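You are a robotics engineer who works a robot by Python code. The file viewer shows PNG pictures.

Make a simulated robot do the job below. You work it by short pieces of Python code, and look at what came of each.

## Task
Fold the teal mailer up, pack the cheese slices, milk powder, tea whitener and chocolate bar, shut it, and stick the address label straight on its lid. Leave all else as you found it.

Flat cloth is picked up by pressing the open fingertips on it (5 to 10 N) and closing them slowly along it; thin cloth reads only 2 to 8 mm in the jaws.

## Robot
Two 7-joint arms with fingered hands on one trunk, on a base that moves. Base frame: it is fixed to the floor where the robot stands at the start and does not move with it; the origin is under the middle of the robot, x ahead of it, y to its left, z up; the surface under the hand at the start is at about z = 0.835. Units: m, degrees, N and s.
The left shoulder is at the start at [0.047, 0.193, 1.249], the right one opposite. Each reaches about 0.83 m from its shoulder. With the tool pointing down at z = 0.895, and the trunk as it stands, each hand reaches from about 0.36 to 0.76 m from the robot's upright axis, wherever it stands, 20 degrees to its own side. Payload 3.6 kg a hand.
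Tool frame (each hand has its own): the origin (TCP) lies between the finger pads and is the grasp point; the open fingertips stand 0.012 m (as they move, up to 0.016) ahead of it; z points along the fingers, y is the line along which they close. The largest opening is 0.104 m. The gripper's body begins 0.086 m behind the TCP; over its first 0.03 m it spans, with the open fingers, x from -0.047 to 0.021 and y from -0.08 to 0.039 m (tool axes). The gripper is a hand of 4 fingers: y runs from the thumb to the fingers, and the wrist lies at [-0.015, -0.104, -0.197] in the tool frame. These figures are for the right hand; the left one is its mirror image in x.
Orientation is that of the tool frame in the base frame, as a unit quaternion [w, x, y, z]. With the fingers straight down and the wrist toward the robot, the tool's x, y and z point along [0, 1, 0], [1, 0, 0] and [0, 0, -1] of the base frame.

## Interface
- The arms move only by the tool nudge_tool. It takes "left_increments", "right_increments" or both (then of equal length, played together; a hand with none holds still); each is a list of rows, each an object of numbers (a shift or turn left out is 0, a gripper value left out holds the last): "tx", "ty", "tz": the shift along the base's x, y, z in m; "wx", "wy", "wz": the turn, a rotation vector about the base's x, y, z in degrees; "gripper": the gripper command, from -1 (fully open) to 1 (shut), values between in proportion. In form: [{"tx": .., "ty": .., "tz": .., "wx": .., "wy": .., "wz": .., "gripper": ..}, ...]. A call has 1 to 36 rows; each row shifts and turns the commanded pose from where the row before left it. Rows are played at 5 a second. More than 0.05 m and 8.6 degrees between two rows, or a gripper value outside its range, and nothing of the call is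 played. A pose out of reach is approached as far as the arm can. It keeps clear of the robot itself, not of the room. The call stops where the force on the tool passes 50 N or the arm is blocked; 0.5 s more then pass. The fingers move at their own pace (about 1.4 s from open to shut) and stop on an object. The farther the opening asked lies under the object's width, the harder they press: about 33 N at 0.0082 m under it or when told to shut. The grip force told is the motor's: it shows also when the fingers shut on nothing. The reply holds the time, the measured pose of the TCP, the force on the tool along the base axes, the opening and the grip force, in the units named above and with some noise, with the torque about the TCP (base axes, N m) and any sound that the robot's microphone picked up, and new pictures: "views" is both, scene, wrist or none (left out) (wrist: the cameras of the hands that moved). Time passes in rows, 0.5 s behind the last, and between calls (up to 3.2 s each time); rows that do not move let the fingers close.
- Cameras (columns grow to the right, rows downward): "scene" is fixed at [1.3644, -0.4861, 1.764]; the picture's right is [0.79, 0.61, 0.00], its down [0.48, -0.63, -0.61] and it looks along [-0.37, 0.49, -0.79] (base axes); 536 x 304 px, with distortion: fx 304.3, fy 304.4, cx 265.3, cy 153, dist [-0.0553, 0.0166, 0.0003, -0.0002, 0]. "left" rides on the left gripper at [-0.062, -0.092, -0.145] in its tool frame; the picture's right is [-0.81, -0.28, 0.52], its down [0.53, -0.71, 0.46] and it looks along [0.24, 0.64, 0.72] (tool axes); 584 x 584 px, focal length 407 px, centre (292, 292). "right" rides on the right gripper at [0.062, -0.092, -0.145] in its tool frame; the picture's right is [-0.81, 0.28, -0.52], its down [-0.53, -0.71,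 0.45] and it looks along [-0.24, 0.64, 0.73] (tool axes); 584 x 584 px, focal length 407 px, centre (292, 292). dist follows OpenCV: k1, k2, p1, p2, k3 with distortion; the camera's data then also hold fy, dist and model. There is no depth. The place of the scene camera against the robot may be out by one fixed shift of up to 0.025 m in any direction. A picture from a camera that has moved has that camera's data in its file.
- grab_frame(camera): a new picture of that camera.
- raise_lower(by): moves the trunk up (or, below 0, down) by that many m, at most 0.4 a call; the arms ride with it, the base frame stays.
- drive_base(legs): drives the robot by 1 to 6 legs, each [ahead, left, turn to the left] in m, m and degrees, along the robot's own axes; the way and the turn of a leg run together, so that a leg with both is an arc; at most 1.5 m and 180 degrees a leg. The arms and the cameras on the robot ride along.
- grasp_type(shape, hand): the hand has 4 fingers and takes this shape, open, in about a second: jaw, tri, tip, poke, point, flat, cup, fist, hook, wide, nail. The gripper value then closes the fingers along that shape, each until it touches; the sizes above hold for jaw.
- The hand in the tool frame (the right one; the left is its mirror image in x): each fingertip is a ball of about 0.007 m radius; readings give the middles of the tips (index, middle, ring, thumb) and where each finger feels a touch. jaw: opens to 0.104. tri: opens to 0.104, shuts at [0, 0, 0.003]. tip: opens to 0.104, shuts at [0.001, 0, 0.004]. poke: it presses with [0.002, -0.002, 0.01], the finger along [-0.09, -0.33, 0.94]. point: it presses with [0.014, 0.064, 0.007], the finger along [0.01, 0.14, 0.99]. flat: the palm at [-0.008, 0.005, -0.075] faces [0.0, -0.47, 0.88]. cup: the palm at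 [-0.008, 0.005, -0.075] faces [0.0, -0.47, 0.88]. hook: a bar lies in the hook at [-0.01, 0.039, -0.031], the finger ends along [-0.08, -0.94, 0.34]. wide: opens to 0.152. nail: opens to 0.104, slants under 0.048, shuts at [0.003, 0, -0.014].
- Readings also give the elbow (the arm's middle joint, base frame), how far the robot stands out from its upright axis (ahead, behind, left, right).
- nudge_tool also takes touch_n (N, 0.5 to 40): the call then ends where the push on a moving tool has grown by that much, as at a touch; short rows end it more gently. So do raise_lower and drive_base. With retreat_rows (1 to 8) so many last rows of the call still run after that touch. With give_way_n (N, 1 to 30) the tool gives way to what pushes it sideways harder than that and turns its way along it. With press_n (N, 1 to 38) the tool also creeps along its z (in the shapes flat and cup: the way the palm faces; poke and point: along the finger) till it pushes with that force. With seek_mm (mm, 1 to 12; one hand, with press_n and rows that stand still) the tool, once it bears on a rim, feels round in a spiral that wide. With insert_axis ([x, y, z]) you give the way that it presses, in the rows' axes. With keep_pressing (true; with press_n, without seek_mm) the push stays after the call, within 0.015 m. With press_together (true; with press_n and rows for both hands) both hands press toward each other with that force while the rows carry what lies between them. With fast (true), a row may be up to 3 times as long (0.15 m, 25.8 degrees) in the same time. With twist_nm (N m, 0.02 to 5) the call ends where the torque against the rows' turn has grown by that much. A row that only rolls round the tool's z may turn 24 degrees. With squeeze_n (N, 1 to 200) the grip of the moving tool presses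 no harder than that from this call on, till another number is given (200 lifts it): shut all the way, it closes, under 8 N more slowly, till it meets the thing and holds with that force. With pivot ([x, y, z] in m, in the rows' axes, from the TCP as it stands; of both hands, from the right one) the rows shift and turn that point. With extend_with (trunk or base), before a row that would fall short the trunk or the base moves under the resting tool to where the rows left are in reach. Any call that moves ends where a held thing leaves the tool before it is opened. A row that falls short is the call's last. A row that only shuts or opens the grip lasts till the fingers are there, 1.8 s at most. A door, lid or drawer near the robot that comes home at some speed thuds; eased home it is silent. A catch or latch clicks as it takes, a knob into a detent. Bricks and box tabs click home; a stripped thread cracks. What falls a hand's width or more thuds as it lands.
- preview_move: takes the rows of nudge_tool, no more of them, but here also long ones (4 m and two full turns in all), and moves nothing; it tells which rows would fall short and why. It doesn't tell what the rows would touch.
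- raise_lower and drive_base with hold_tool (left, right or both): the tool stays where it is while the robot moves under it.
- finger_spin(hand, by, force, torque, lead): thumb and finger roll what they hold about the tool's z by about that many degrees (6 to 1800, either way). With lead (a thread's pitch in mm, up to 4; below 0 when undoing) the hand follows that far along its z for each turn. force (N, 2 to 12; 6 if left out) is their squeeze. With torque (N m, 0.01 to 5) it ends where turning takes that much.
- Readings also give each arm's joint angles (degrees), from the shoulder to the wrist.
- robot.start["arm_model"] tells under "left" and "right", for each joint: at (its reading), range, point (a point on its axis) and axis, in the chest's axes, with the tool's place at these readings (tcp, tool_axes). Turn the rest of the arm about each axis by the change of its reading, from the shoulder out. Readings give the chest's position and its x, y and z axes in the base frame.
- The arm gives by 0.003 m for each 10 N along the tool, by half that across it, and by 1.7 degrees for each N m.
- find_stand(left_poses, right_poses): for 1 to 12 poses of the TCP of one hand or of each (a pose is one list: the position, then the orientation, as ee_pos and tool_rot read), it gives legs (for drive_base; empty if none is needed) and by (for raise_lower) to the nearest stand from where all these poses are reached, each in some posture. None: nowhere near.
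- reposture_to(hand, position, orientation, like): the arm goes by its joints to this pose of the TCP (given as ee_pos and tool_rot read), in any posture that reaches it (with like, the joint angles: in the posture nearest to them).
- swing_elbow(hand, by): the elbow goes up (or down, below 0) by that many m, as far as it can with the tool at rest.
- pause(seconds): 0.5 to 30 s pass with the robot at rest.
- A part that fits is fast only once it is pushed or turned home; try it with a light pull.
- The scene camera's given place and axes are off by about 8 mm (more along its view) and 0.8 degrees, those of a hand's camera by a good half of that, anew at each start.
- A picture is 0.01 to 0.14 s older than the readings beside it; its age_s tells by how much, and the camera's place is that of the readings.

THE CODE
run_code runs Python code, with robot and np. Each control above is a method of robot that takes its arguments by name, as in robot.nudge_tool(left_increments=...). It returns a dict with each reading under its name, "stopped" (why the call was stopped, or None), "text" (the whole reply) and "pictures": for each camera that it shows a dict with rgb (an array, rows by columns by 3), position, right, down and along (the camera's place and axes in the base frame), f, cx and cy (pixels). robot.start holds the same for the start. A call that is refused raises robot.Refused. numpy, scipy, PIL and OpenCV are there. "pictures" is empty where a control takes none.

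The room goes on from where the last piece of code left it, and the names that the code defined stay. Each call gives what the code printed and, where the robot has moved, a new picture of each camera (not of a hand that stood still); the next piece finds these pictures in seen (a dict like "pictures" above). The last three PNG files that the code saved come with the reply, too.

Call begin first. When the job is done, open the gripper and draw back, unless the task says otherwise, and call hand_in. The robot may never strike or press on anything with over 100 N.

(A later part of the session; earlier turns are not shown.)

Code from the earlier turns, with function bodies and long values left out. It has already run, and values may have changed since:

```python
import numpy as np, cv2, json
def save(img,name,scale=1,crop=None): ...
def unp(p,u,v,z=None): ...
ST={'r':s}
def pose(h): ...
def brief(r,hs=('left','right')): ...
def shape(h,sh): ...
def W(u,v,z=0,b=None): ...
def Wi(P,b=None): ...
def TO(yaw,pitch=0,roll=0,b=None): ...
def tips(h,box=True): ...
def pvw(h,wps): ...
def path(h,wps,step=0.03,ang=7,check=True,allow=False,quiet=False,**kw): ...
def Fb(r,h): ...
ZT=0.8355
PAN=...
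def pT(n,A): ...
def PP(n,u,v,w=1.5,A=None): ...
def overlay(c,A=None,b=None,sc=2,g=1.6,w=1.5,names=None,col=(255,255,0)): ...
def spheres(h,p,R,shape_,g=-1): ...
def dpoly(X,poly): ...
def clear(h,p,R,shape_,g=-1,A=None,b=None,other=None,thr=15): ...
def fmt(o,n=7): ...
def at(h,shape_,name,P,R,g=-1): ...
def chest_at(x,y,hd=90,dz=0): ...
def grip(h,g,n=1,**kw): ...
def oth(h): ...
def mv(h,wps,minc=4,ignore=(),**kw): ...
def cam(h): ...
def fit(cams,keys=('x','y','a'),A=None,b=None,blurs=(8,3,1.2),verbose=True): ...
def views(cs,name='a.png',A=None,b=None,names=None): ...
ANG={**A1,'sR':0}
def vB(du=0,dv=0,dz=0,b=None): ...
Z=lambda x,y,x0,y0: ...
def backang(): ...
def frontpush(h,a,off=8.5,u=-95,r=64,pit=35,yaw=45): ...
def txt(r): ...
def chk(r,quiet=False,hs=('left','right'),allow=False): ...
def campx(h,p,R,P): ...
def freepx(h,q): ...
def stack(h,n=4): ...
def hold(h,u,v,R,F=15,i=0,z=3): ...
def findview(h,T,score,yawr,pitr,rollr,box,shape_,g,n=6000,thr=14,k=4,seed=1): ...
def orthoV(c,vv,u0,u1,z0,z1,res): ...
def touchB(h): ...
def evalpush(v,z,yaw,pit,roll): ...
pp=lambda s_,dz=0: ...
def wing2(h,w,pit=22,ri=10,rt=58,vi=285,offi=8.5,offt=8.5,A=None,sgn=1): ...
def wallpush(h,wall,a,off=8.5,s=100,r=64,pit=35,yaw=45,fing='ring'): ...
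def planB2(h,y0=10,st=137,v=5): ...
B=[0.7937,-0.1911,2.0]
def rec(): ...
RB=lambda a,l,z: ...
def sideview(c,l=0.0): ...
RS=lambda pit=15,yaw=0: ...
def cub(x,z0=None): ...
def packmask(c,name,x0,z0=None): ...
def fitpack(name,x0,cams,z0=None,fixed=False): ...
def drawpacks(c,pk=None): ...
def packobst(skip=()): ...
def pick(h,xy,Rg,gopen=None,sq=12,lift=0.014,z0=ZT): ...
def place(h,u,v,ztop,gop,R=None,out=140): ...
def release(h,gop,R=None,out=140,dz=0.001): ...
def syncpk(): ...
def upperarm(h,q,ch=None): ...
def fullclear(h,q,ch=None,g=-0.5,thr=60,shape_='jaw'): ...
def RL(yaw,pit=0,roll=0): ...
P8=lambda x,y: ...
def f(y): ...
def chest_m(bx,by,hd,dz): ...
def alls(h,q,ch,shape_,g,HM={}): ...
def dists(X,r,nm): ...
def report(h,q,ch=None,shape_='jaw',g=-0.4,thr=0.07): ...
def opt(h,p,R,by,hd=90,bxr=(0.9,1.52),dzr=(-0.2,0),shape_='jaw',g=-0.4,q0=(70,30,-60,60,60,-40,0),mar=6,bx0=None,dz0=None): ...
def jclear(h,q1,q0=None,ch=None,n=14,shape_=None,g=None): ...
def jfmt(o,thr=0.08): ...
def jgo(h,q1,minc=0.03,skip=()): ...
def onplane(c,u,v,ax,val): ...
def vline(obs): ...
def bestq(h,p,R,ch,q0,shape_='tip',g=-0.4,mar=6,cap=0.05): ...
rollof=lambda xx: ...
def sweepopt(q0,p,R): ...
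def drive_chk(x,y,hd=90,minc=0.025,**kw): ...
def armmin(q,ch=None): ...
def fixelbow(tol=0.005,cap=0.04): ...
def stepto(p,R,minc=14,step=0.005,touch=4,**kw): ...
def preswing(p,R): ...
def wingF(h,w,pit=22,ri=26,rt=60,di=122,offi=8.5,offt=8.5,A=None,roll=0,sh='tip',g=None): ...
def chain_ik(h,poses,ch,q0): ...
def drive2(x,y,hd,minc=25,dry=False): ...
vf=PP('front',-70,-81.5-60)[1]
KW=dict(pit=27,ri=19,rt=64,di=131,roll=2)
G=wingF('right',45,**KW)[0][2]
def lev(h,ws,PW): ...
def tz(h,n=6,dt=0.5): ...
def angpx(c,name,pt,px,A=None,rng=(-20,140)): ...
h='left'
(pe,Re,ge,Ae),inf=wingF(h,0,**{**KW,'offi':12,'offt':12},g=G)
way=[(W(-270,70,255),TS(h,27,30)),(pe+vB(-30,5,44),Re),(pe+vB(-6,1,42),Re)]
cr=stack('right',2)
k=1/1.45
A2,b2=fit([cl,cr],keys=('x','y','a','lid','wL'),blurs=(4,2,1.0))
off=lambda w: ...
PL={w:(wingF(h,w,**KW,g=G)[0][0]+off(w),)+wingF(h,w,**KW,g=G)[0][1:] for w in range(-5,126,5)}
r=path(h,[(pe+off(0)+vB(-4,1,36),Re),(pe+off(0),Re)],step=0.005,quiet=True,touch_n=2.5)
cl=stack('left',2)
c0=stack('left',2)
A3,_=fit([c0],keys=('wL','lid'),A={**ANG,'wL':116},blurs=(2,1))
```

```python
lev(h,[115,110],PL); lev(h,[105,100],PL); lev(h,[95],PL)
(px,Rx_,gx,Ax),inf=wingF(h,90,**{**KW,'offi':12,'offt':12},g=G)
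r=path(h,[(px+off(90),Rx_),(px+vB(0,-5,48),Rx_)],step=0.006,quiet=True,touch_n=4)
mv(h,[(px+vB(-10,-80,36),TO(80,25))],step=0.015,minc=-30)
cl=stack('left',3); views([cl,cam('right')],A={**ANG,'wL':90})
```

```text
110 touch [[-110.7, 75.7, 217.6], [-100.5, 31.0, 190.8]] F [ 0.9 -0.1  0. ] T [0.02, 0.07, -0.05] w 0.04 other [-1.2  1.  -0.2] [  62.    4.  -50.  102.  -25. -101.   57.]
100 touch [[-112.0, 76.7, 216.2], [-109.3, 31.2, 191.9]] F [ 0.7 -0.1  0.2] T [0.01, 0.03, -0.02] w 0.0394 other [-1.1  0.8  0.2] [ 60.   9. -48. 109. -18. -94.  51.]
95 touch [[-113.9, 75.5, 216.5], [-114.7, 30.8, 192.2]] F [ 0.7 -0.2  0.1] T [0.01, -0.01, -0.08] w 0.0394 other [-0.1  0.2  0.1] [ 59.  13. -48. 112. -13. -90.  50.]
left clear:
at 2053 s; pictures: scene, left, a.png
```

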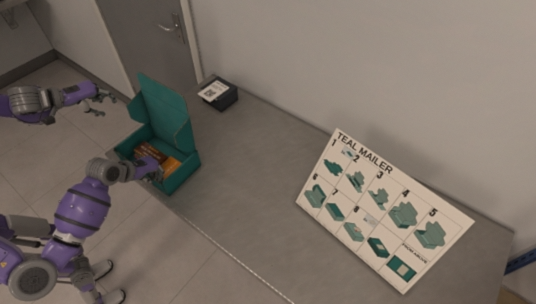

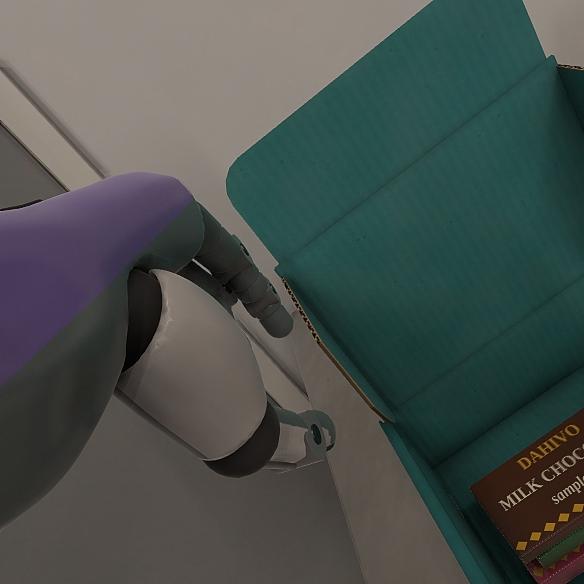

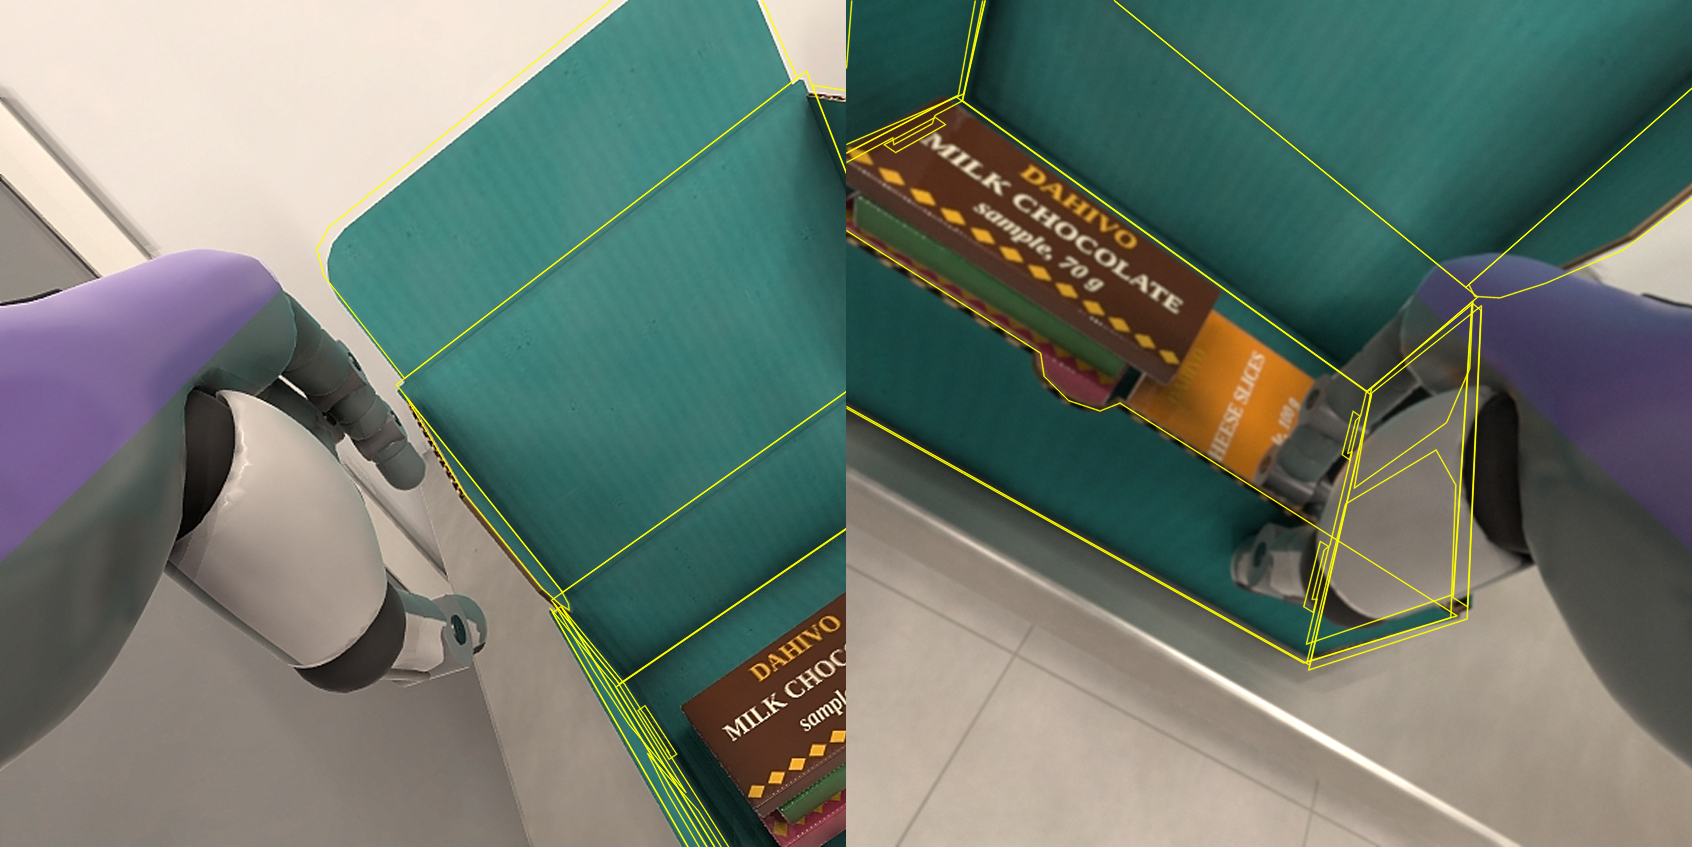

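```python
KW2=dict(pit=27,ri=25,rt=65,di=129,roll=2)
G2=wingF(h,100,**KW2)[0][2]; grip(h,G2,1); print(G2)
off2=vB(1.5,2.5,0)
PL2={w:(wingF(h,w,**KW2,g=G2)[0][0]+off2,)+wingF(h,w,**KW2,g=G2)[0][1:] for w in range(85,136,5)}
print(fmt(clear(h,PL2[125][0]-off2,PL2[125][1],'tip',G2,A=PL2[125][3],thr=10)))
(px,Rx_,gx,Ax),inf=wingF(h,88,**{**KW2,'offi':12.5,'offt':12.5},g=G2); px=px+vB(0,2.5,0)
print(pvw(h,[(px+vB(0,-5,46),Rx_),(px,Rx_)]+[PL2[w][:2] for w in (100,115,125)]))
path(h,[(px+vB(0,-5,46),Rx_)],step=0.015,quiet=True)
r=path(h,[(px,Rx_)],step=0.005,quiet=True,touch_n=2.5); print(tips(h)[[0,3]],r.get('left_touch'))
lev(h,[90,95,100],PL2); lev(h,[105,110,115],PL2); lev(h,[120,125],PL2)
c0=stack('left',2); A3,_=fit([c0],keys=('wL','lid'),A={**ANG,'wL':120},blurs=(2,1)); views([c0,cam('right')],A=A3)
```

```text
0.31491800682727933
0:wL/thumb_tip 0:wL/index_tip 0:wL/index 1:wL/thumb 5:lid/index 6:tuck/index 7:lid/index_tip
every row is in reach
[[-106.9   71.3  214.5]
 [-132.4   34.5  192.6]] None
100 touch [[-106.4, 30.3, 191.7]] F [-0.3  0.  -0.6] T [-0.01, 0.03, 0.02] w 0.0375 other [-0.2 -0.2  0. ] [ 59.  10. -48. 110. -17. -93.  50.]
115 touch [[-91.9, 34.0, 190.3]] F [-0.4  0.1 -0.1] T [0.01, 0.02, -0.05] w 0.034 other [ 0.1 -0.4  0. ] [  62.    0.  -50.   98.  -28. -102.   57.]
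125 touch [[-100.4, 78.2, 216.4], [-80.4, 39.9, 191.1]] F [ 0.  -0.1 -0.3] T [-0.05, 0.04, -0.12] w 0.0363 other [-0.4 -0.3  0.1] [  68.   -3.  -54.   88.  -29. -109.   66.]
fit [ 0.6295 -0.1912  2.4705] {'front': 88.8, 'back': 86.1, 'wR': 92.0, 'lid': -0.9, 'efL': 90.0, 'efR': 90.0, 'ebR': 90.0, 'sR': 90.0, 'ebL': 90.0, 'sL': 90.0, 'tL': 88.0, 'iL': 92.0, 'tR': 90.0, 'iR': 90.0, 'tuck': -3.3, 'wL': 118.4}
at 2065 s; pictures: scene, left, a.png
```

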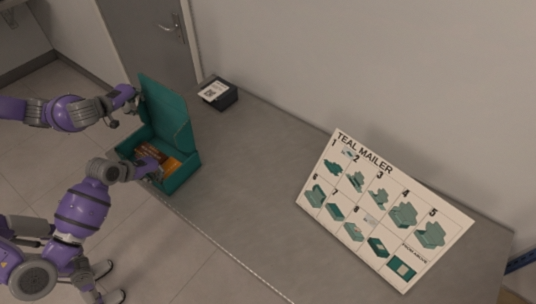

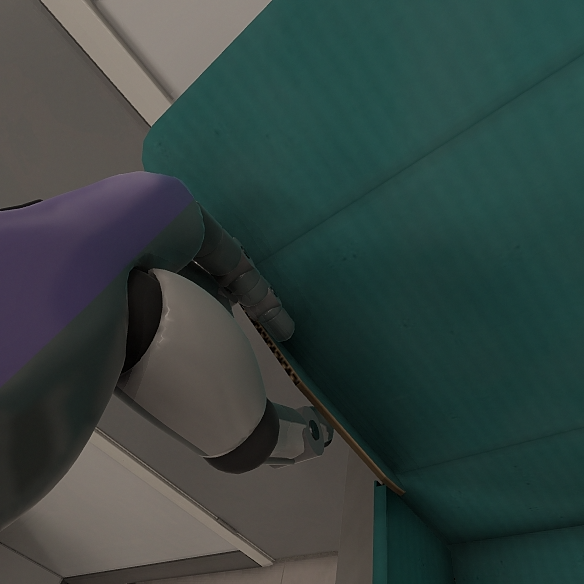

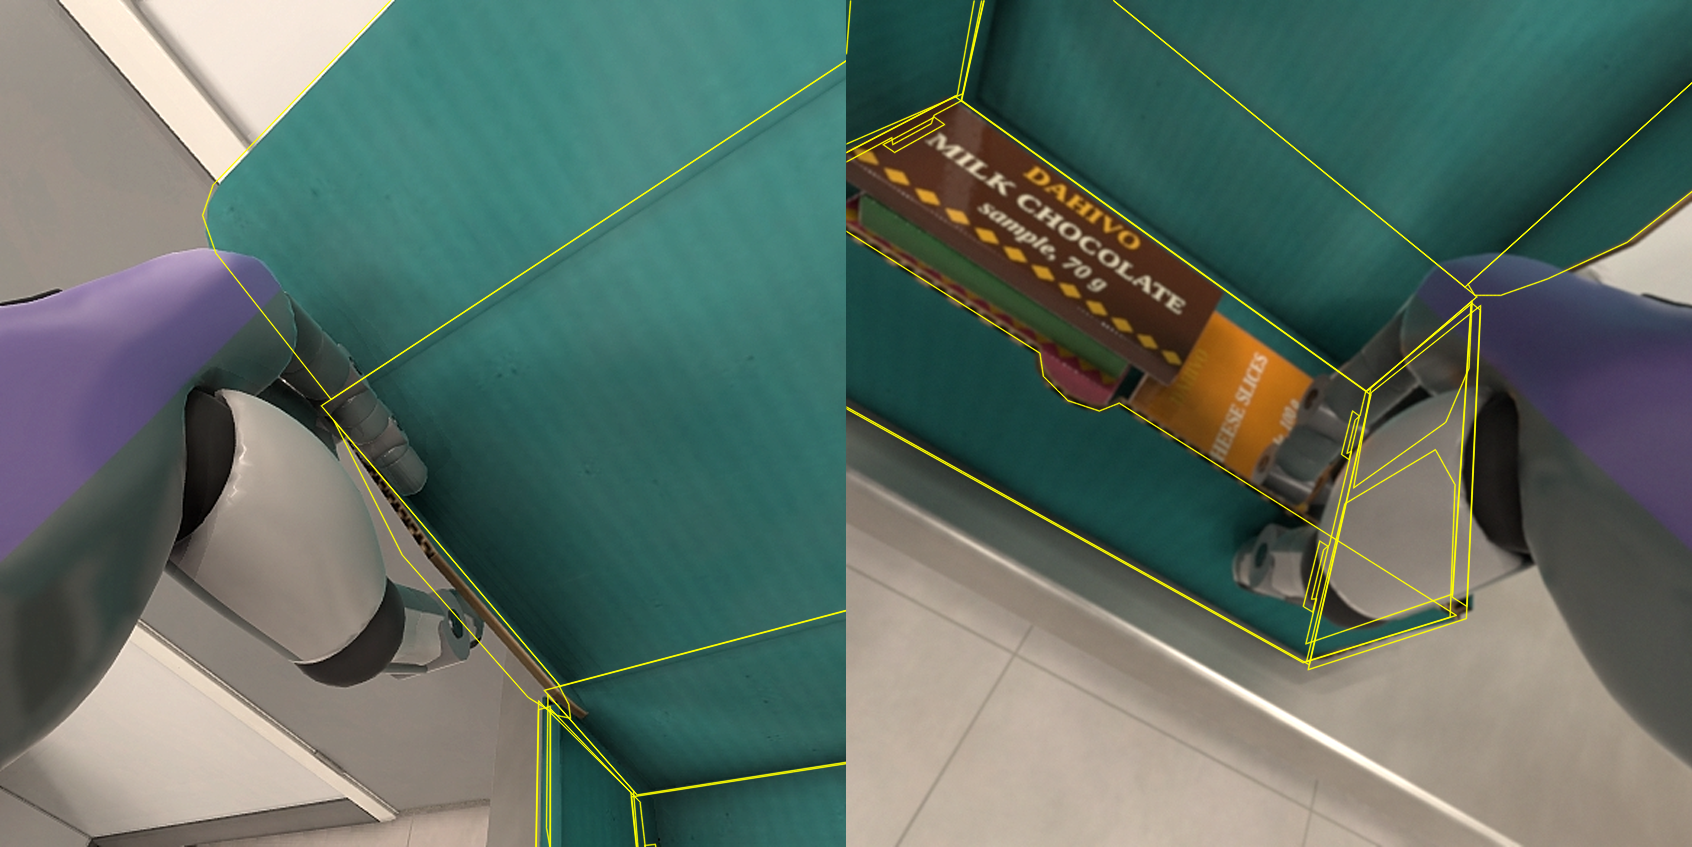

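```python
chk(robot.pause(seconds=10),True)
lev(h,[120,115,110,105,100],PL2)
(px,Rx_,gx,Ax),inf=wingF(h,95,**{**KW2,'offi':12.5,'offt':12.5},g=G2); px=px+vB(0,2.5,0)
r=path(h,[(px,Rx_),(px+vB(0,-5,46),Rx_)],step=0.006,quiet=True,touch_n=4)
mv(h,[(px+vB(-10,-75,34),TO(80,25))],step=0.015,minc=-30)
grip('right',0.4,1); mv('right',[(W(72,vf-2,130),TO(90,2)),(W(110,-150,190),TO(74,18))],step=0.02,minc=0)
drive2(0.34,-0.83,73); drive2(0.34,-0.83,90)
bx,by,bh=ST['r']['robot x, y, heading']
mv('left',[([bx-0.15,by+0.48,1.04],RS(30))],step=0.03); mv('right',[([bx+0.15,by+0.48,1.04],RS(30))],step=0.03)
drive2(0.655,-0.80,92)
cl=stack('left',3); cr=stack('right',3)
A2,b2=fit([cl,cr],keys=('x','y','a','lid','tuck','back'),A={**ANG,'wL':94},blurs=(2,1.0)); views([cl,cr],A=A2,b=b2)
```

```text
100 touch [[-108.4, 74.5, 214.3], [-106.2, 33.3, 193.0]] F [ 0.2 -0.4 -0.1] T [0.04, 0.0, -0.01] w 0.0319 other [-0.3 -0.  -0.2] [ 62.  12. -51. 109. -14. -94.  54.]
left clear: 
right clear: 13:front/ring_tip 16:iR/ring 16:tR/ring 19:efR/ring 22:sR/ring
drive clear 
base [0.3407, -0.828, 73.5]
drive clear 
base [0.3411, -0.8317, 90.0]
left clear: 
right clear: 
drive clear 
base [0.6542, -0.8043, 91.6]
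fit [ 0.6303 -0.1926  2.8006] {'front': 88.8, 'back': 87.4, 'wR': 92.0, 'lid': -1.2, 'efL': 90.0, 'efR': 90.0, 'ebR': 90.0, 'sR': 90.0, 'ebL': 90.0, 'sL': 90.0, 'tL': 88.0, 'iL': 92.0, 'tR': 90.0, 'iR': 90.0, 'tuck': -3.6, 'wL': 94.0}
at 2101 s; pictures: scene, right, left, a.png
```

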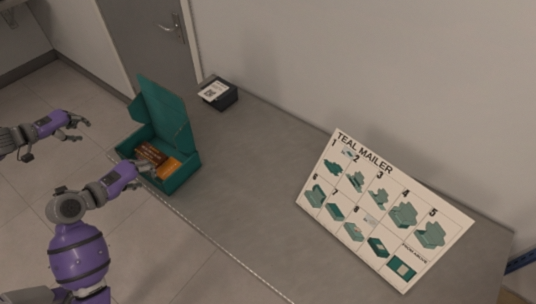

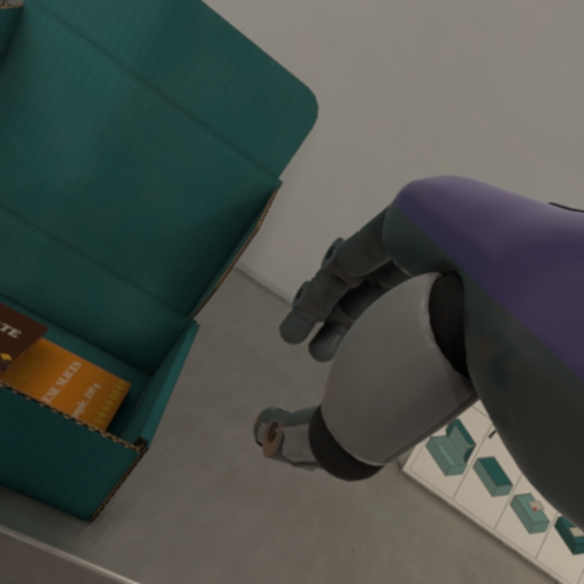

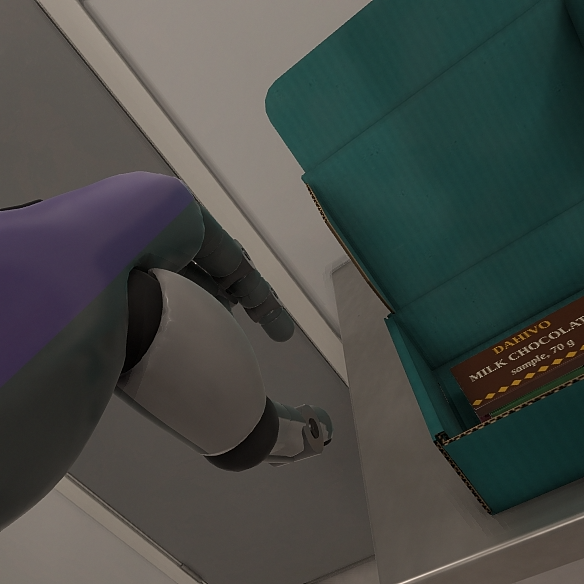

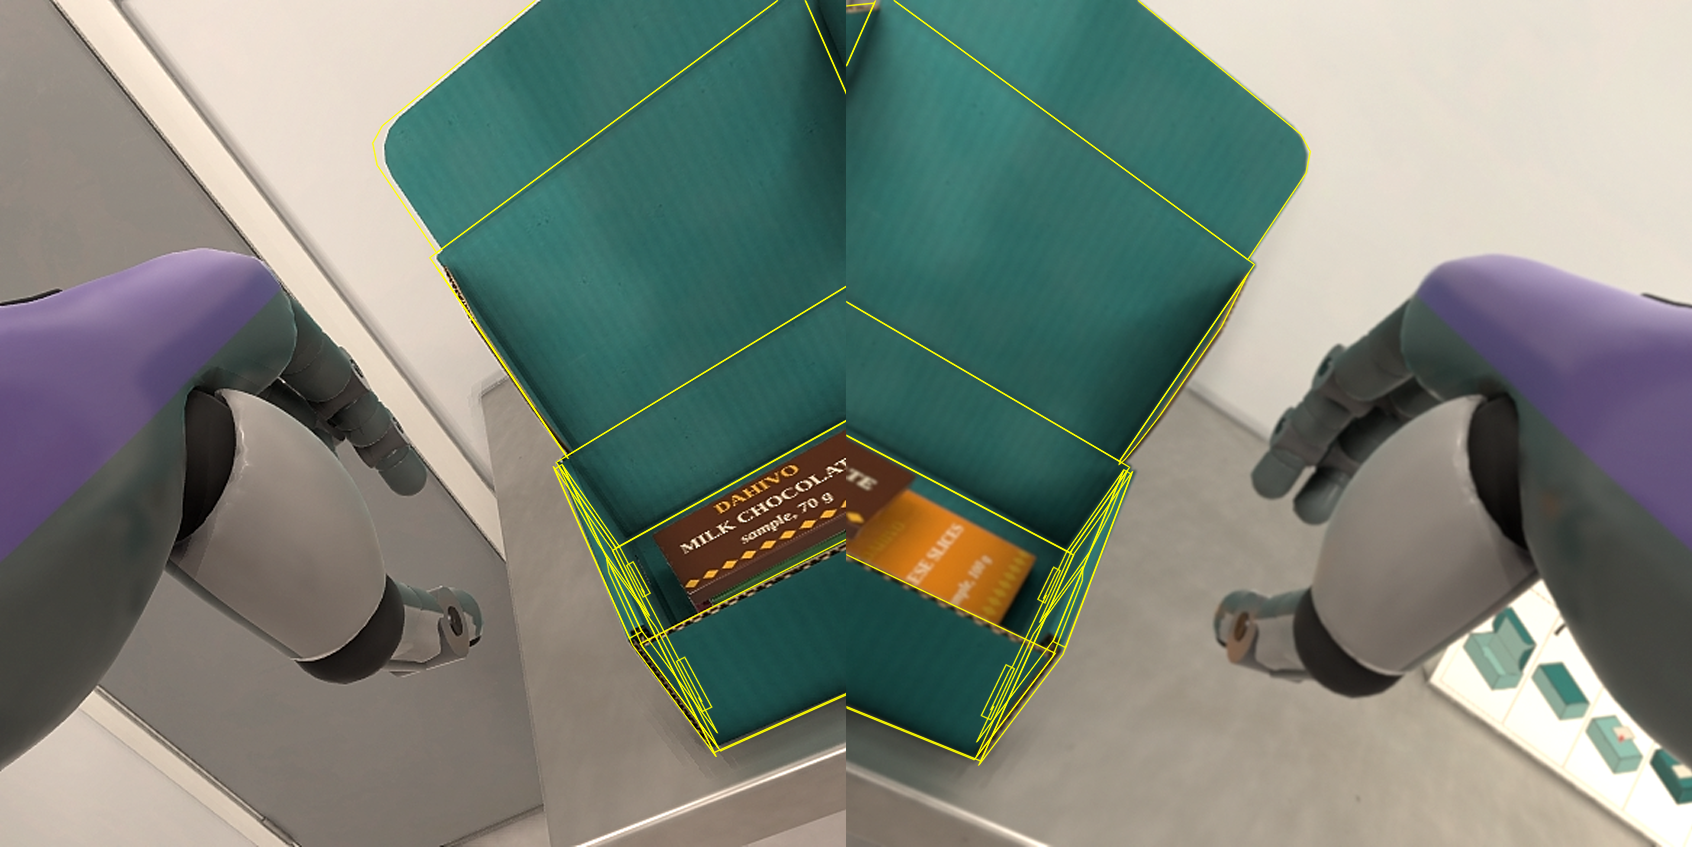

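```python
ANG.update(A2); ANG.update(wL=92.5,wR=91); B[:]=b2; syncpk()
def LA(phi,t,A=None):
    A=dict(A or ANG); A['lid']=180-phi-A['back']; A['tuck']=t; return A
A35=LA(35,50)
Pb=lambda u,z:PP('back',u,81.5+z-1.5,-7)
cands={'flat':('flat',-1,at('left','flat','middle',W(*Pb(-15,70)),TO(90,-32))),
       'two':('jaw',-1,at('left','jaw','index',W(*Pb(30,70)),TO(3,0,10))),
       'two2':('jaw',-1,at('left','jaw','index',W(*Pb(30,70)),TO(3,0,-10))),
       'one':('jaw',-1,at('left','jaw','index',W(*Pb(-40,70)),TO(30,5,0)))}
for k,(sh,g,(p,R)) in cands.items(): print(k,np.round(R[:,2],2),fmt(clear('left',p,R,sh,g,A=A35,thr=25)))
def tk(phi,t,r=64,pit=8,u=0,g=-0.6):
    A=LA(phi,t); return at('right','jaw','middle',W(*PP('tuck',u,324+r,-7,A)),TO(90,pit),g)
RP=[tk(92,0,pit=30),tk(45,8,pit=15),tk(0,10),tk(10,69),tk(22,88),tk(28,105)]
for bx_,by_,hd in ((0.65,-0.72,92),(0.65,-0.68,92),(0.58,-0.72,80),(0.54,-0.72,72),(0.62,-0.70,80)):
    ch=chest_at(bx_,by_,hd); s_=''
    for k,(sh,g,(p,R)) in cands.items():
        q,e1,e2,m=chain_ik('left',[(p,R)],ch,[70,20,-40,50,50,-80,-20])[0]; s_+=f'{k}:{e1:.0f}/{m:.0f}/el{q[3]:.0f} '
    o=chain_ik('right',RP,ch,[60,30,-40,100,20,-90,30]); print(bx_,by_,hd,s_,[(round(e1),round(m)) for q,e1,e2,m in o])
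```

```text
flat [ 0.03 -0.53 -0.85] -7:back/index -7:lid/index -6:back/index_tip -6:back/ring -5:lid/ring -5:lid/middle -5:back/middle
two [-0.02  0.17 -0.98] -4:back/thumb -4:lid/thumb -4:lid/index -4:back/index -1:back/thumb_tip 0:back/index_tip 6:lid/thumb_tip
two2 [ 0.02 -0.17 -0.98] 0:back/thumb_tip 0:back/index_tip 0:back/thumb 0:back/index 1:lid/thumb 2:lid/index 8:lid/index_tip
one [ 0.07  0.05 -1.  ] -1:lid/index -1:back/index 0:back/index_tip 1:sL/thumb 1:tL/thumb 1:lid/thumb 1:wL/thumb
0.65 -0.72 92 flat:0/8/el70 two:0/31/el49 two2:23/9/el11 one:0/44/el71  [(0, 24), (0, 2), (0, 10), (0, 16), (0, 15), (0, 17)]
0.65 -0.68 92 flat:0/2/el83 two:0/38/el67 two2:0/20/el22 one:0/46/el84  [(0, 17), (2, 2), (0, 6), (0, 12), (0, 10), (0, 11)]
0.58 -0.72 80 flat:0/4/el76 two:0/41/el64 two2:2/9/el11 one:0/49/el84  [(0, 30), (0, 2), (0, 8), (0, 15), (0, 14), (0, 16)]
0.54 -0.72 72 flat:0/2/el79 two:0/45/el71 two2:0/33/el37 one:0/50/el90  [(0, 27), (0, 7), (0, 9), (0, 16), (0, 16), (0, 19)]
0.62 -0.7 80 flat:0/2/el87 two:0/42/el74 two2:0/29/el41 one:0/48/el90  [(0, 25), (0, 2), (0, 10), (0, 16), (0, 15), (0, 17)]
at 2101 s; pictures: none, as the robot has not moved
```

```python
h='right'; grip(h,-0.6,1); shape('left','jaw'); grip('left',-1,1)
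bx,by,bh=ST['r']['robot x, y, heading']
mv('left',[([bx-0.28,by+0.47,0.98],RL(60,25))],step=0.03); mv('right',[([bx+0.15,by+0.44,1.04],RS(25))],step=0.03)
drive2(0.61,-0.80,80); drive2(0.60,-0.715,80)
mv('left',[(W(-250,-40,105),TO(35,30))],step=0.03)
def tk(phi,t,r=64,pit=8,u=0,g=-0.6,off=8.5):
    A=LA(phi,t); return at('right','jaw','middle',W(*PP('tuck',u,324+r,1.5-off,A)),TO(90,pit),g)
phi0=180-ANG['back']-ANG['lid']; t0_=ANG['tuck']
p1,R1=tk(phi0,t0_,62,32,off=22)
print(fmt(clear(h,p1,R1,'jaw',-0.6,thr=20)))
way=[(W(60,-60,300),TO(90,35)),(p1+vB(0,-30,45),R1),(p1+vB(0,0,35),R1),(p1,R1)]
mv(h,way,step=0.02); print(tips(h)); brief(ST['r'],(h,))
cl=stack('left',2); cr=stack('right',2); views([cl,cr])
```

```text
left clear: 
right clear: 
Traceback (most recent call last):
  File "code275", line 3, in <module>
    mv('left',[([bx-0.28,by+0.47,0.98],RL(60,25))],step=0.03); mv('right',[([bx+0.15,by+0.44,1.04],RS(25))],step=0.03)
                                                               ~~^^^^^^^^^^^^^^^^^^^^^^^^^^^^^^^^^^^^^^^^^^^^^^^^^^^^^
  File "code41", line 27, in mv
    return path(h,wps,**kw)
  File "code24", line 14, in path
    if not t.startswith('every row'): raise Stop('preview: '+t)
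                                      ^^^^^^^^^^^^^^^^^^^^^^^^^
Stop: preview: right hand would fall short: row 1 (row 1: joint 4 at its end (1 is at the shoulder); short by 0.025 m and 3.0 degrees; the last pose is in reach with the trunk moved by 0.05 m; with extend_with the robot looks for a place from which the rows are in reach)
at 2105 s; pictures: scene, right, left
```

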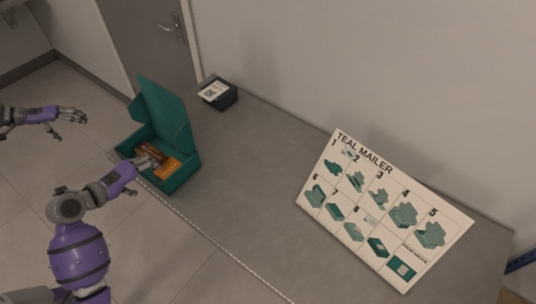

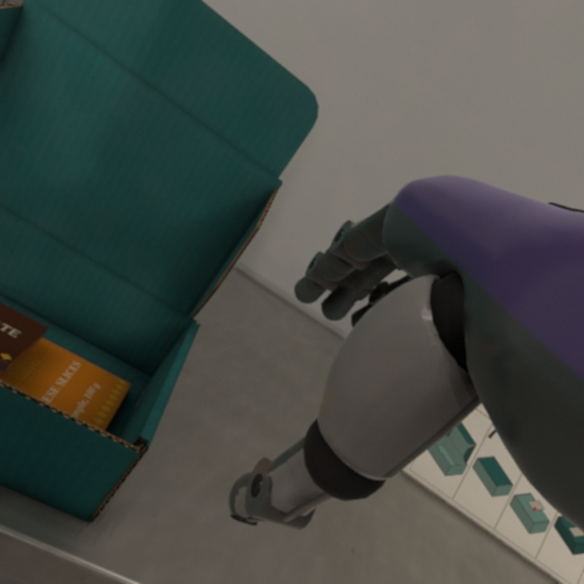

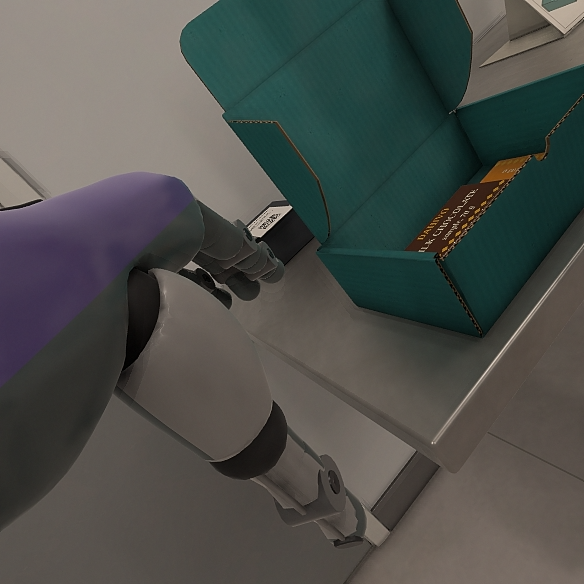

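```python
drive2(0.61,-0.80,80); drive2(0.60,-0.715,80)
print(Wi(pose('left')[0]),Wi(pose('right')[0]))
def tk(phi,t,r=64,pit=8,u=0,g=-0.6,off=8.5):
    A=LA(phi,t); return at('right','jaw','middle',W(*PP('tuck',u,324+r,1.5-off,A)),TO(90,pit),g)
phi0=180-ANG['back']-ANG['lid']; t0_=ANG['tuck']
p1,R1=tk(phi0,t0_,62,32,off=22)
print(fmt(clear(h,p1,R1,'jaw',-0.6,thr=20)))
way=[(W(90,-30,300),TO(88,38)),(p1+vB(0,-30,50),TO(90,36)),(p1+vB(0,0,35),R1),(p1,R1)]
mv(h,way,step=0.02); print(tips(h)); brief(ST['r'],(h,))
cl=stack('left',2); cr=stack('right',2); views([cl,cr])
```

```text
drive clear 
base [0.6085, -0.7965, 80.4]
drive clear 40:l:wL/index_tip 64:l:lid/index_tip
base [0.6017, -0.7153, 80.1]
[-206.30501403    1.92280698  144.4       ] [194.62338941 -85.07026926 205.        ]
2:tuck/ring 2:tuck/index 2:tuck/middle 11:tuck/ring_tip 14:tuck/index_tip 14:tuck/middle_tip
right clear: 2:tuck/ring
Traceback (most recent call last):
  File "code276", line 9, in <module>
    mv(h,way,step=0.02); print(tips(h)); brief(ST['r'],(h,))
    ~~^^^^^^^^^^^^^^^^^
  File "code41", line 25, in mv
    if o_ and o_[0][0]<minc: raise Stop('too close')
                             ^^^^^^^^^^^^^^^^^^^^^^^
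Stop: too close
at 2110 s; pictures: scene, right, left
```

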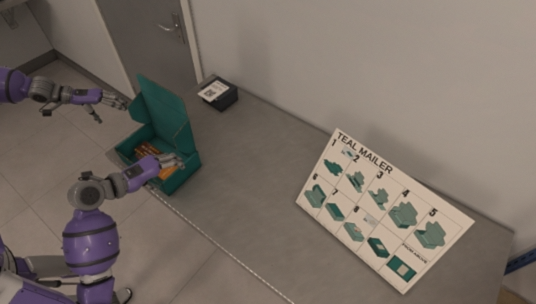

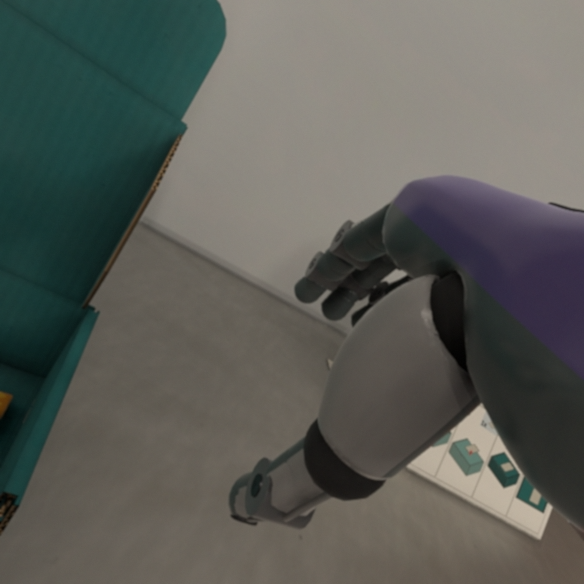

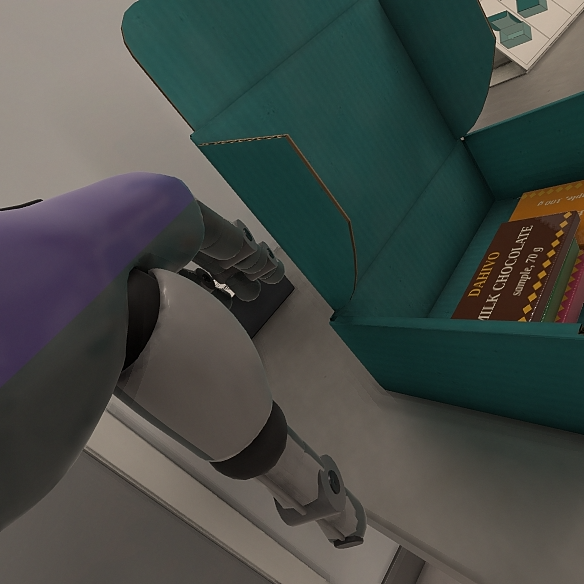

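```python
def tkc(phi,t,r=64,pit=8,u=5,g=-0.6):
    A=LA(phi,t); off=8.5
    for i in range(4):
        p,R=tk(phi,t,r,pit,u,g,off); c_,rad,nm=spheres('right',p,R,'jaw',g); Rp,tt=pT('tuck',A); L=(Wi(c_)-tt)@Rp-[0,0,1.5]
        d=(dpoly(L,PAN['tuck'][3])-1.5-rad*1000).min(); off-=d
    return tk(phi,t,r,pit,u,g,off)
p1,R1=tk(phi0,t0_,60,32,u=5,off=29)
way=[(W(90,-30,300),TO(88,38)),(p1+vB(0,-30,55),TO(90,36)),(p1+vB(0,0,35),R1),(p1,R1)]
mv(h,way,step=0.02); print(tips(h)); brief(ST['r'],(h,))
def lidgo(wps,step=0.007,show=True,**kw):
    r=path(h,wps,step=step,ang=3,quiet=True,**kw); r=chk(robot.pause(seconds=0.6),True)
    print('mid',tips(h)[1],'F',Fb(r,h),'touch',[t for t in touchB(h) if t][:2],'other',Fb(r,oth(h)))
ims=[]
for seq in ([(phi0,t0_),(88,-1.5),(80,1)],[(74,3),(68,4.5)],[(62,5.5),(55,6)]):
    lidgo([tkc(ph,t,60,32) for ph,t in seq]); ims.append(overlay(cam('left'),LA(*seq[-1]),B,sc=1.0))
save(np.hstack(ims),'a.png')
```

```text
right clear: 6:tuck/middle
[[ -9.4 129.5 299.1]
 [  7.3 130.  298.4]
 [ 24.3 127.5 302.2]
 [ -4.1  45.2 248.2]]
R p [ 0.622  -0.1067  1.1121] F [0.3, 0.2, -0.5] T [-0.02, 0.02, 0.02] w 0.0822 gf 0.1 J [72.4, 5.1, -51.0, 99.4, -1.0, -76.6, 45.5]
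  > right joints allow a turn about the tool's z of: [90.0, -150.0]
  > stops so far: 2, the hardest at 54 N
mid [  4.7  62.1 303.3] F [0.5 0.5 1.6] touch [[-14.5, 48.3, 313.5]] other [ 0.3  0.  -0. ]
mid [  4.8   3.7 288.5] F [-1.   1.4  0.3] touch [[-12.8, -4.5, 288.6]] other [-0.   0.2 -0.4]
mid [  5.1 -37.7 266.2] F [0.3 1.1 0.6] touch [[-12.1, -42.4, 262.4]] other [-0.5  0.1  0.1]
at 2123 s; pictures: scene, right, a.png
```

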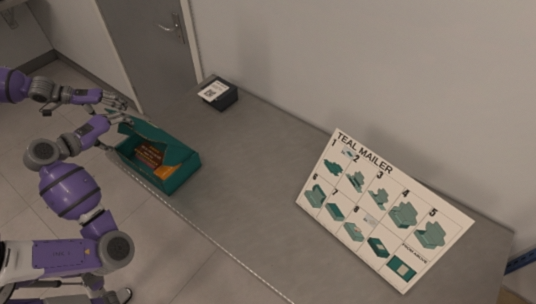

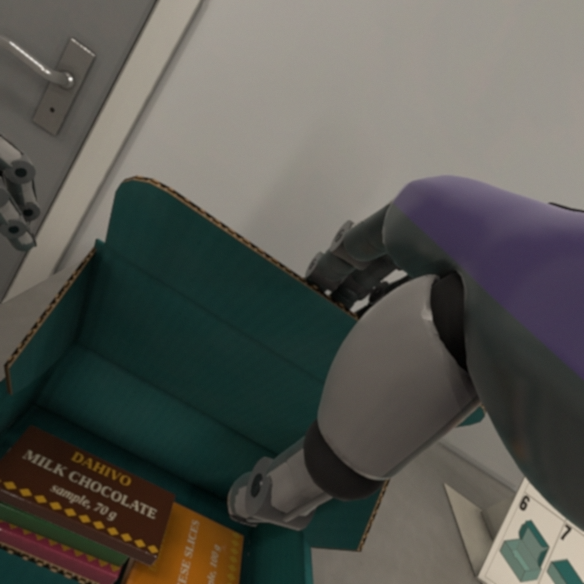

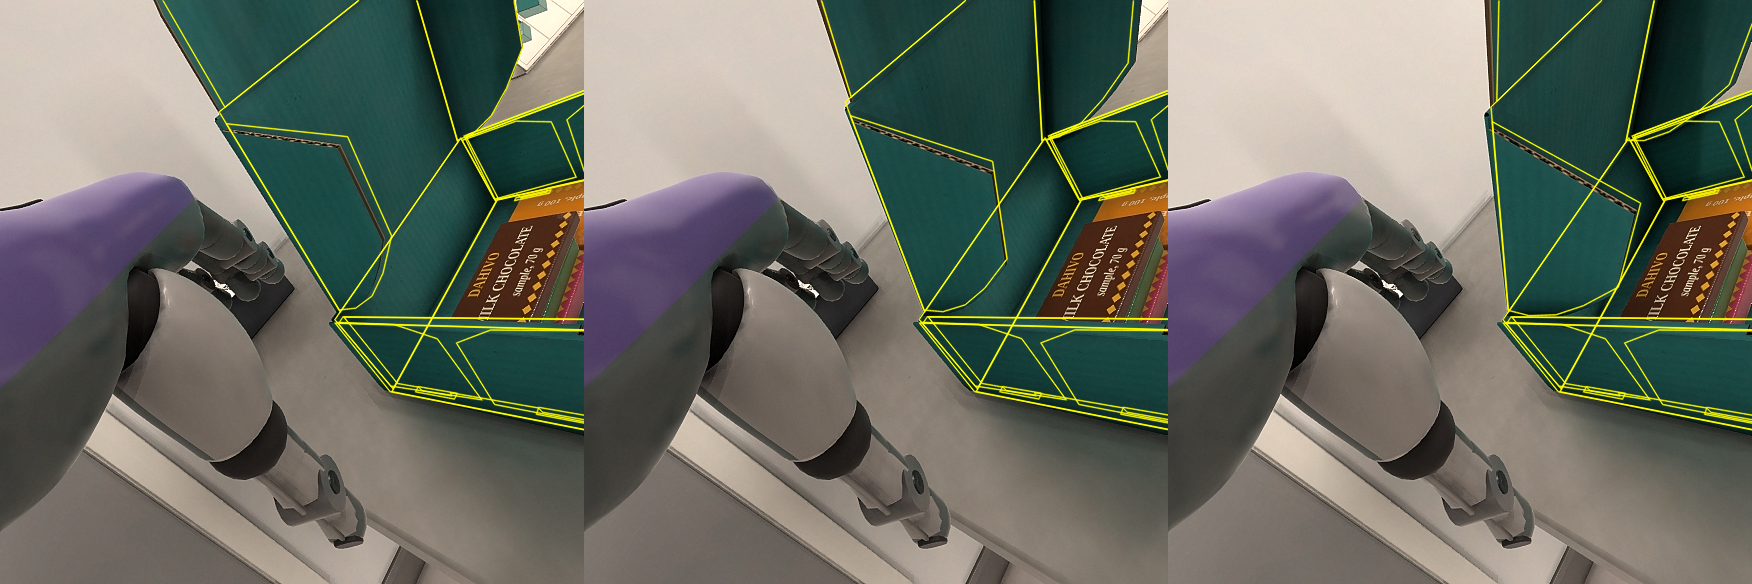

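```python
ims=[]
for seq in ([(49,5,30),(42,5,28)],[(36,5,25),(30,5,22)],[(25,5,19),(20,5,16)]):
    lidgo([tkc(ph,t,60,pt) for ph,t,pt in seq]); ims.append(overlay(cam('left'),LA(*seq[-1][:2]),B,sc=1.0))
save(np.hstack(ims),'a.png')
```

```text
mid [  4.2 -76.7 233.4] F [0.1 1.4 0.7] touch [[-13.2, -81.2, 230.1]] other [-0.1 -0.2 -0.4]
mid [   6.1 -103.   194.9] F [0.4 0.5 1.2] touch [[-10.8, -106.6, 190.0]] other [0.1 0.1 0.1]
mid [   3.7 -121.6  162.7] F [0.1 0.5 0.8] touch [[-12.7, -124.3, 157.4]] other [0.  0.3 0.3]
at 2130 s; pictures: scene, right, a.png
```

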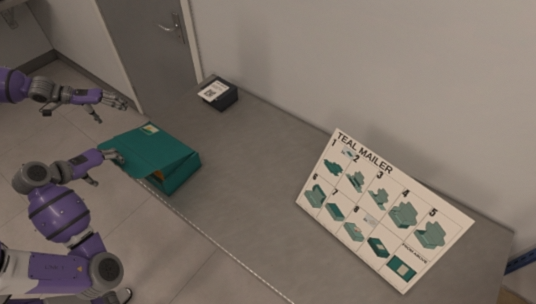

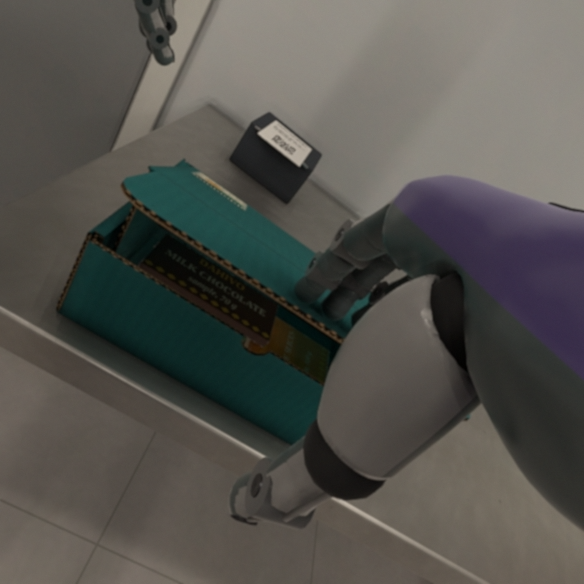

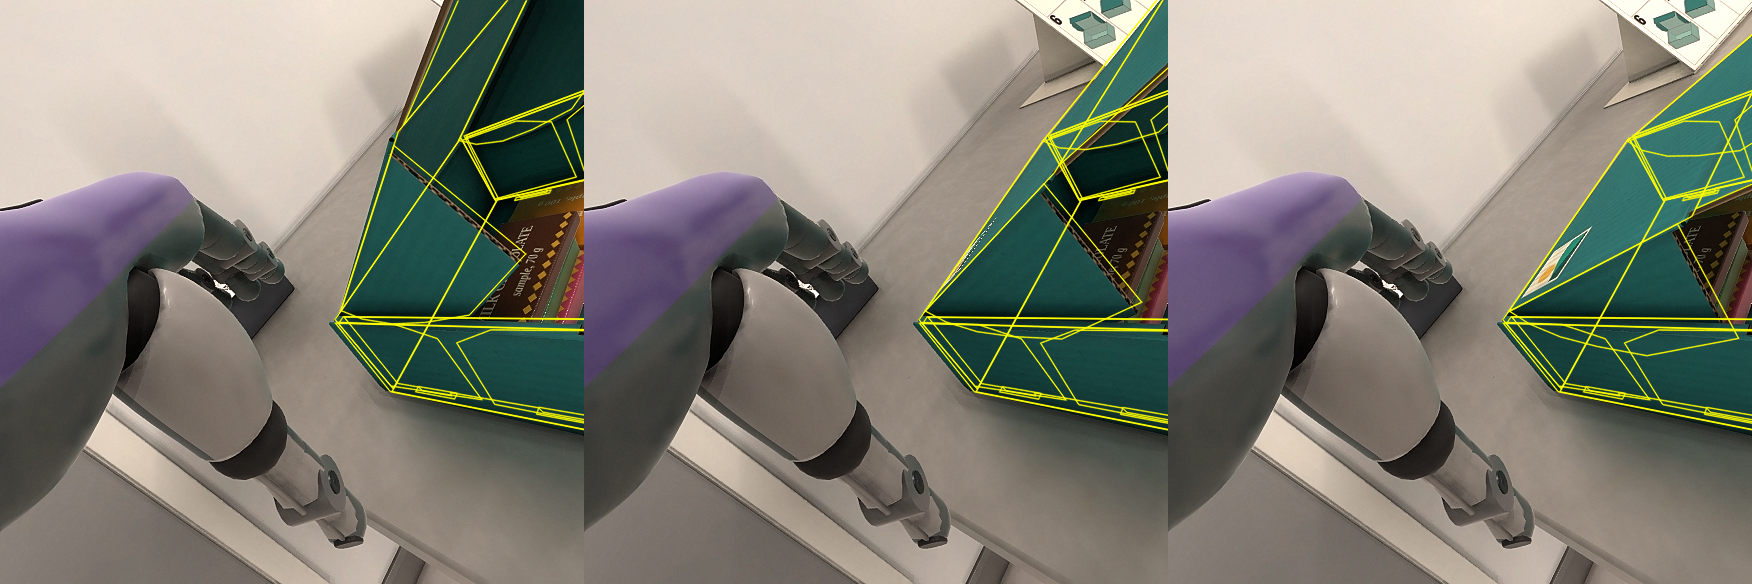

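```python
ANG.update(LA(20,5))
ps,Rs=at('left','jaw','index',W(*Pb(42,71)),TO(3,0,-8))
way=[(W(-170,70,170),TO(25,15)),(ps+vB(-20,18,70),Rs),(ps+vB(0,14,0),Rs),(ps+vB(0,2,0),Rs)]
print(pvw('left',way)); 
mv('left',way,step=0.015,minc=1); print(tips('left')); brief(ST['r'])
cl=stack('left',2); cr=stack('right',2); views([cl,cr])
```

```text
left hand would fall short: row 9 (row 9: the arm is stretched; short by 0.022 m and 0.0 degrees; another posture of the arm reaches the last pose; with extend_with the robot looks for a place from which the rows are in reach)
left clear: 2:back/thumb_tip 2:lid/thumb
Traceback (most recent call last):
  File "code279", line 5, in <module>
    mv('left',way,step=0.015,minc=1); print(tips('left')); brief(ST['r'])
    ~~^^^^^^^^^^^^^^^^^^^^^^^^^^^^^^
  File "code41", line 27, in mv
    return path(h,wps,**kw)
  File "code24", line 14, in path
    if not t.startswith('every row'): raise Stop('preview: '+t)
                                      ^^^^^^^^^^^^^^^^^^^^^^^^^
Stop: preview: left hand would fall short: row 9 (row 9: the arm is stretched; short by 0.022 m and 0.0 degrees; another posture of the arm reaches the last pose; with extend_with the robot looks for a place from which the rows are in reach)
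at 2130 s; pictures: scene
```

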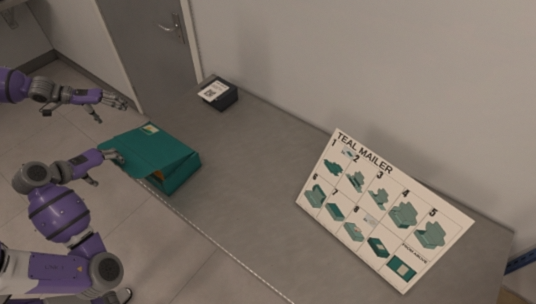

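```python
ps,Rs=at('left','jaw','index',W(*Pb(36,73)),TO(3,0,-4))
pa,Ra=at('left','jaw','index',W(*Pb(36,73)),TO(3,0,0))
way=[(W(-170,70,170),TO(25,15)),(pa+vB(-20,10,55),Ra),(pa+vB(0,11,0),Ra),(ps+vB(0,2.5,0),Rs)]
print(pvw('left',way)); 
mv('left',way,step=0.015,minc=0); print(tips('left')); brief(ST['r'])
cl=stack('left',2); cr=stack('right',2); views([cl,cr])
```

```text
every row is in reach
left clear: 2:back/thumb 2:lid/thumb
[[ 34.   95.2  75.7]
 [ 34.4 112.9  73.7]
 [ 34.2 129.9  75.9]
 [-82.1  95.5  76.6]]
L p [ 0.6016 -0.0952  0.914 ] F [0.6, -0.3, 0.3] T [0.0, 0.0, 0.02] w 0.1018 gf 0.0 J [86.0, 20.2, -63.2, 41.5, 96.9, -69.5, -63.3]
R p [ 0.6309 -0.3623  0.99  ] F [0.4, -0.2, 1.3] T [0.03, -0.02, -0.02] w 0.0831 gf 0.1 J [46.3, 16.3, -66.0, 140.5, -12.6, -105.8, 52.5]
  > right_touch: [[0.006, 0.045, 0.0102], -, -, -]
  > left joints allow a turn about the tool's z of: [10.0, -160.0]
  > stops so far: 2, the hardest at 54 N
at 2135 s; pictures: scene, left, a.png
```

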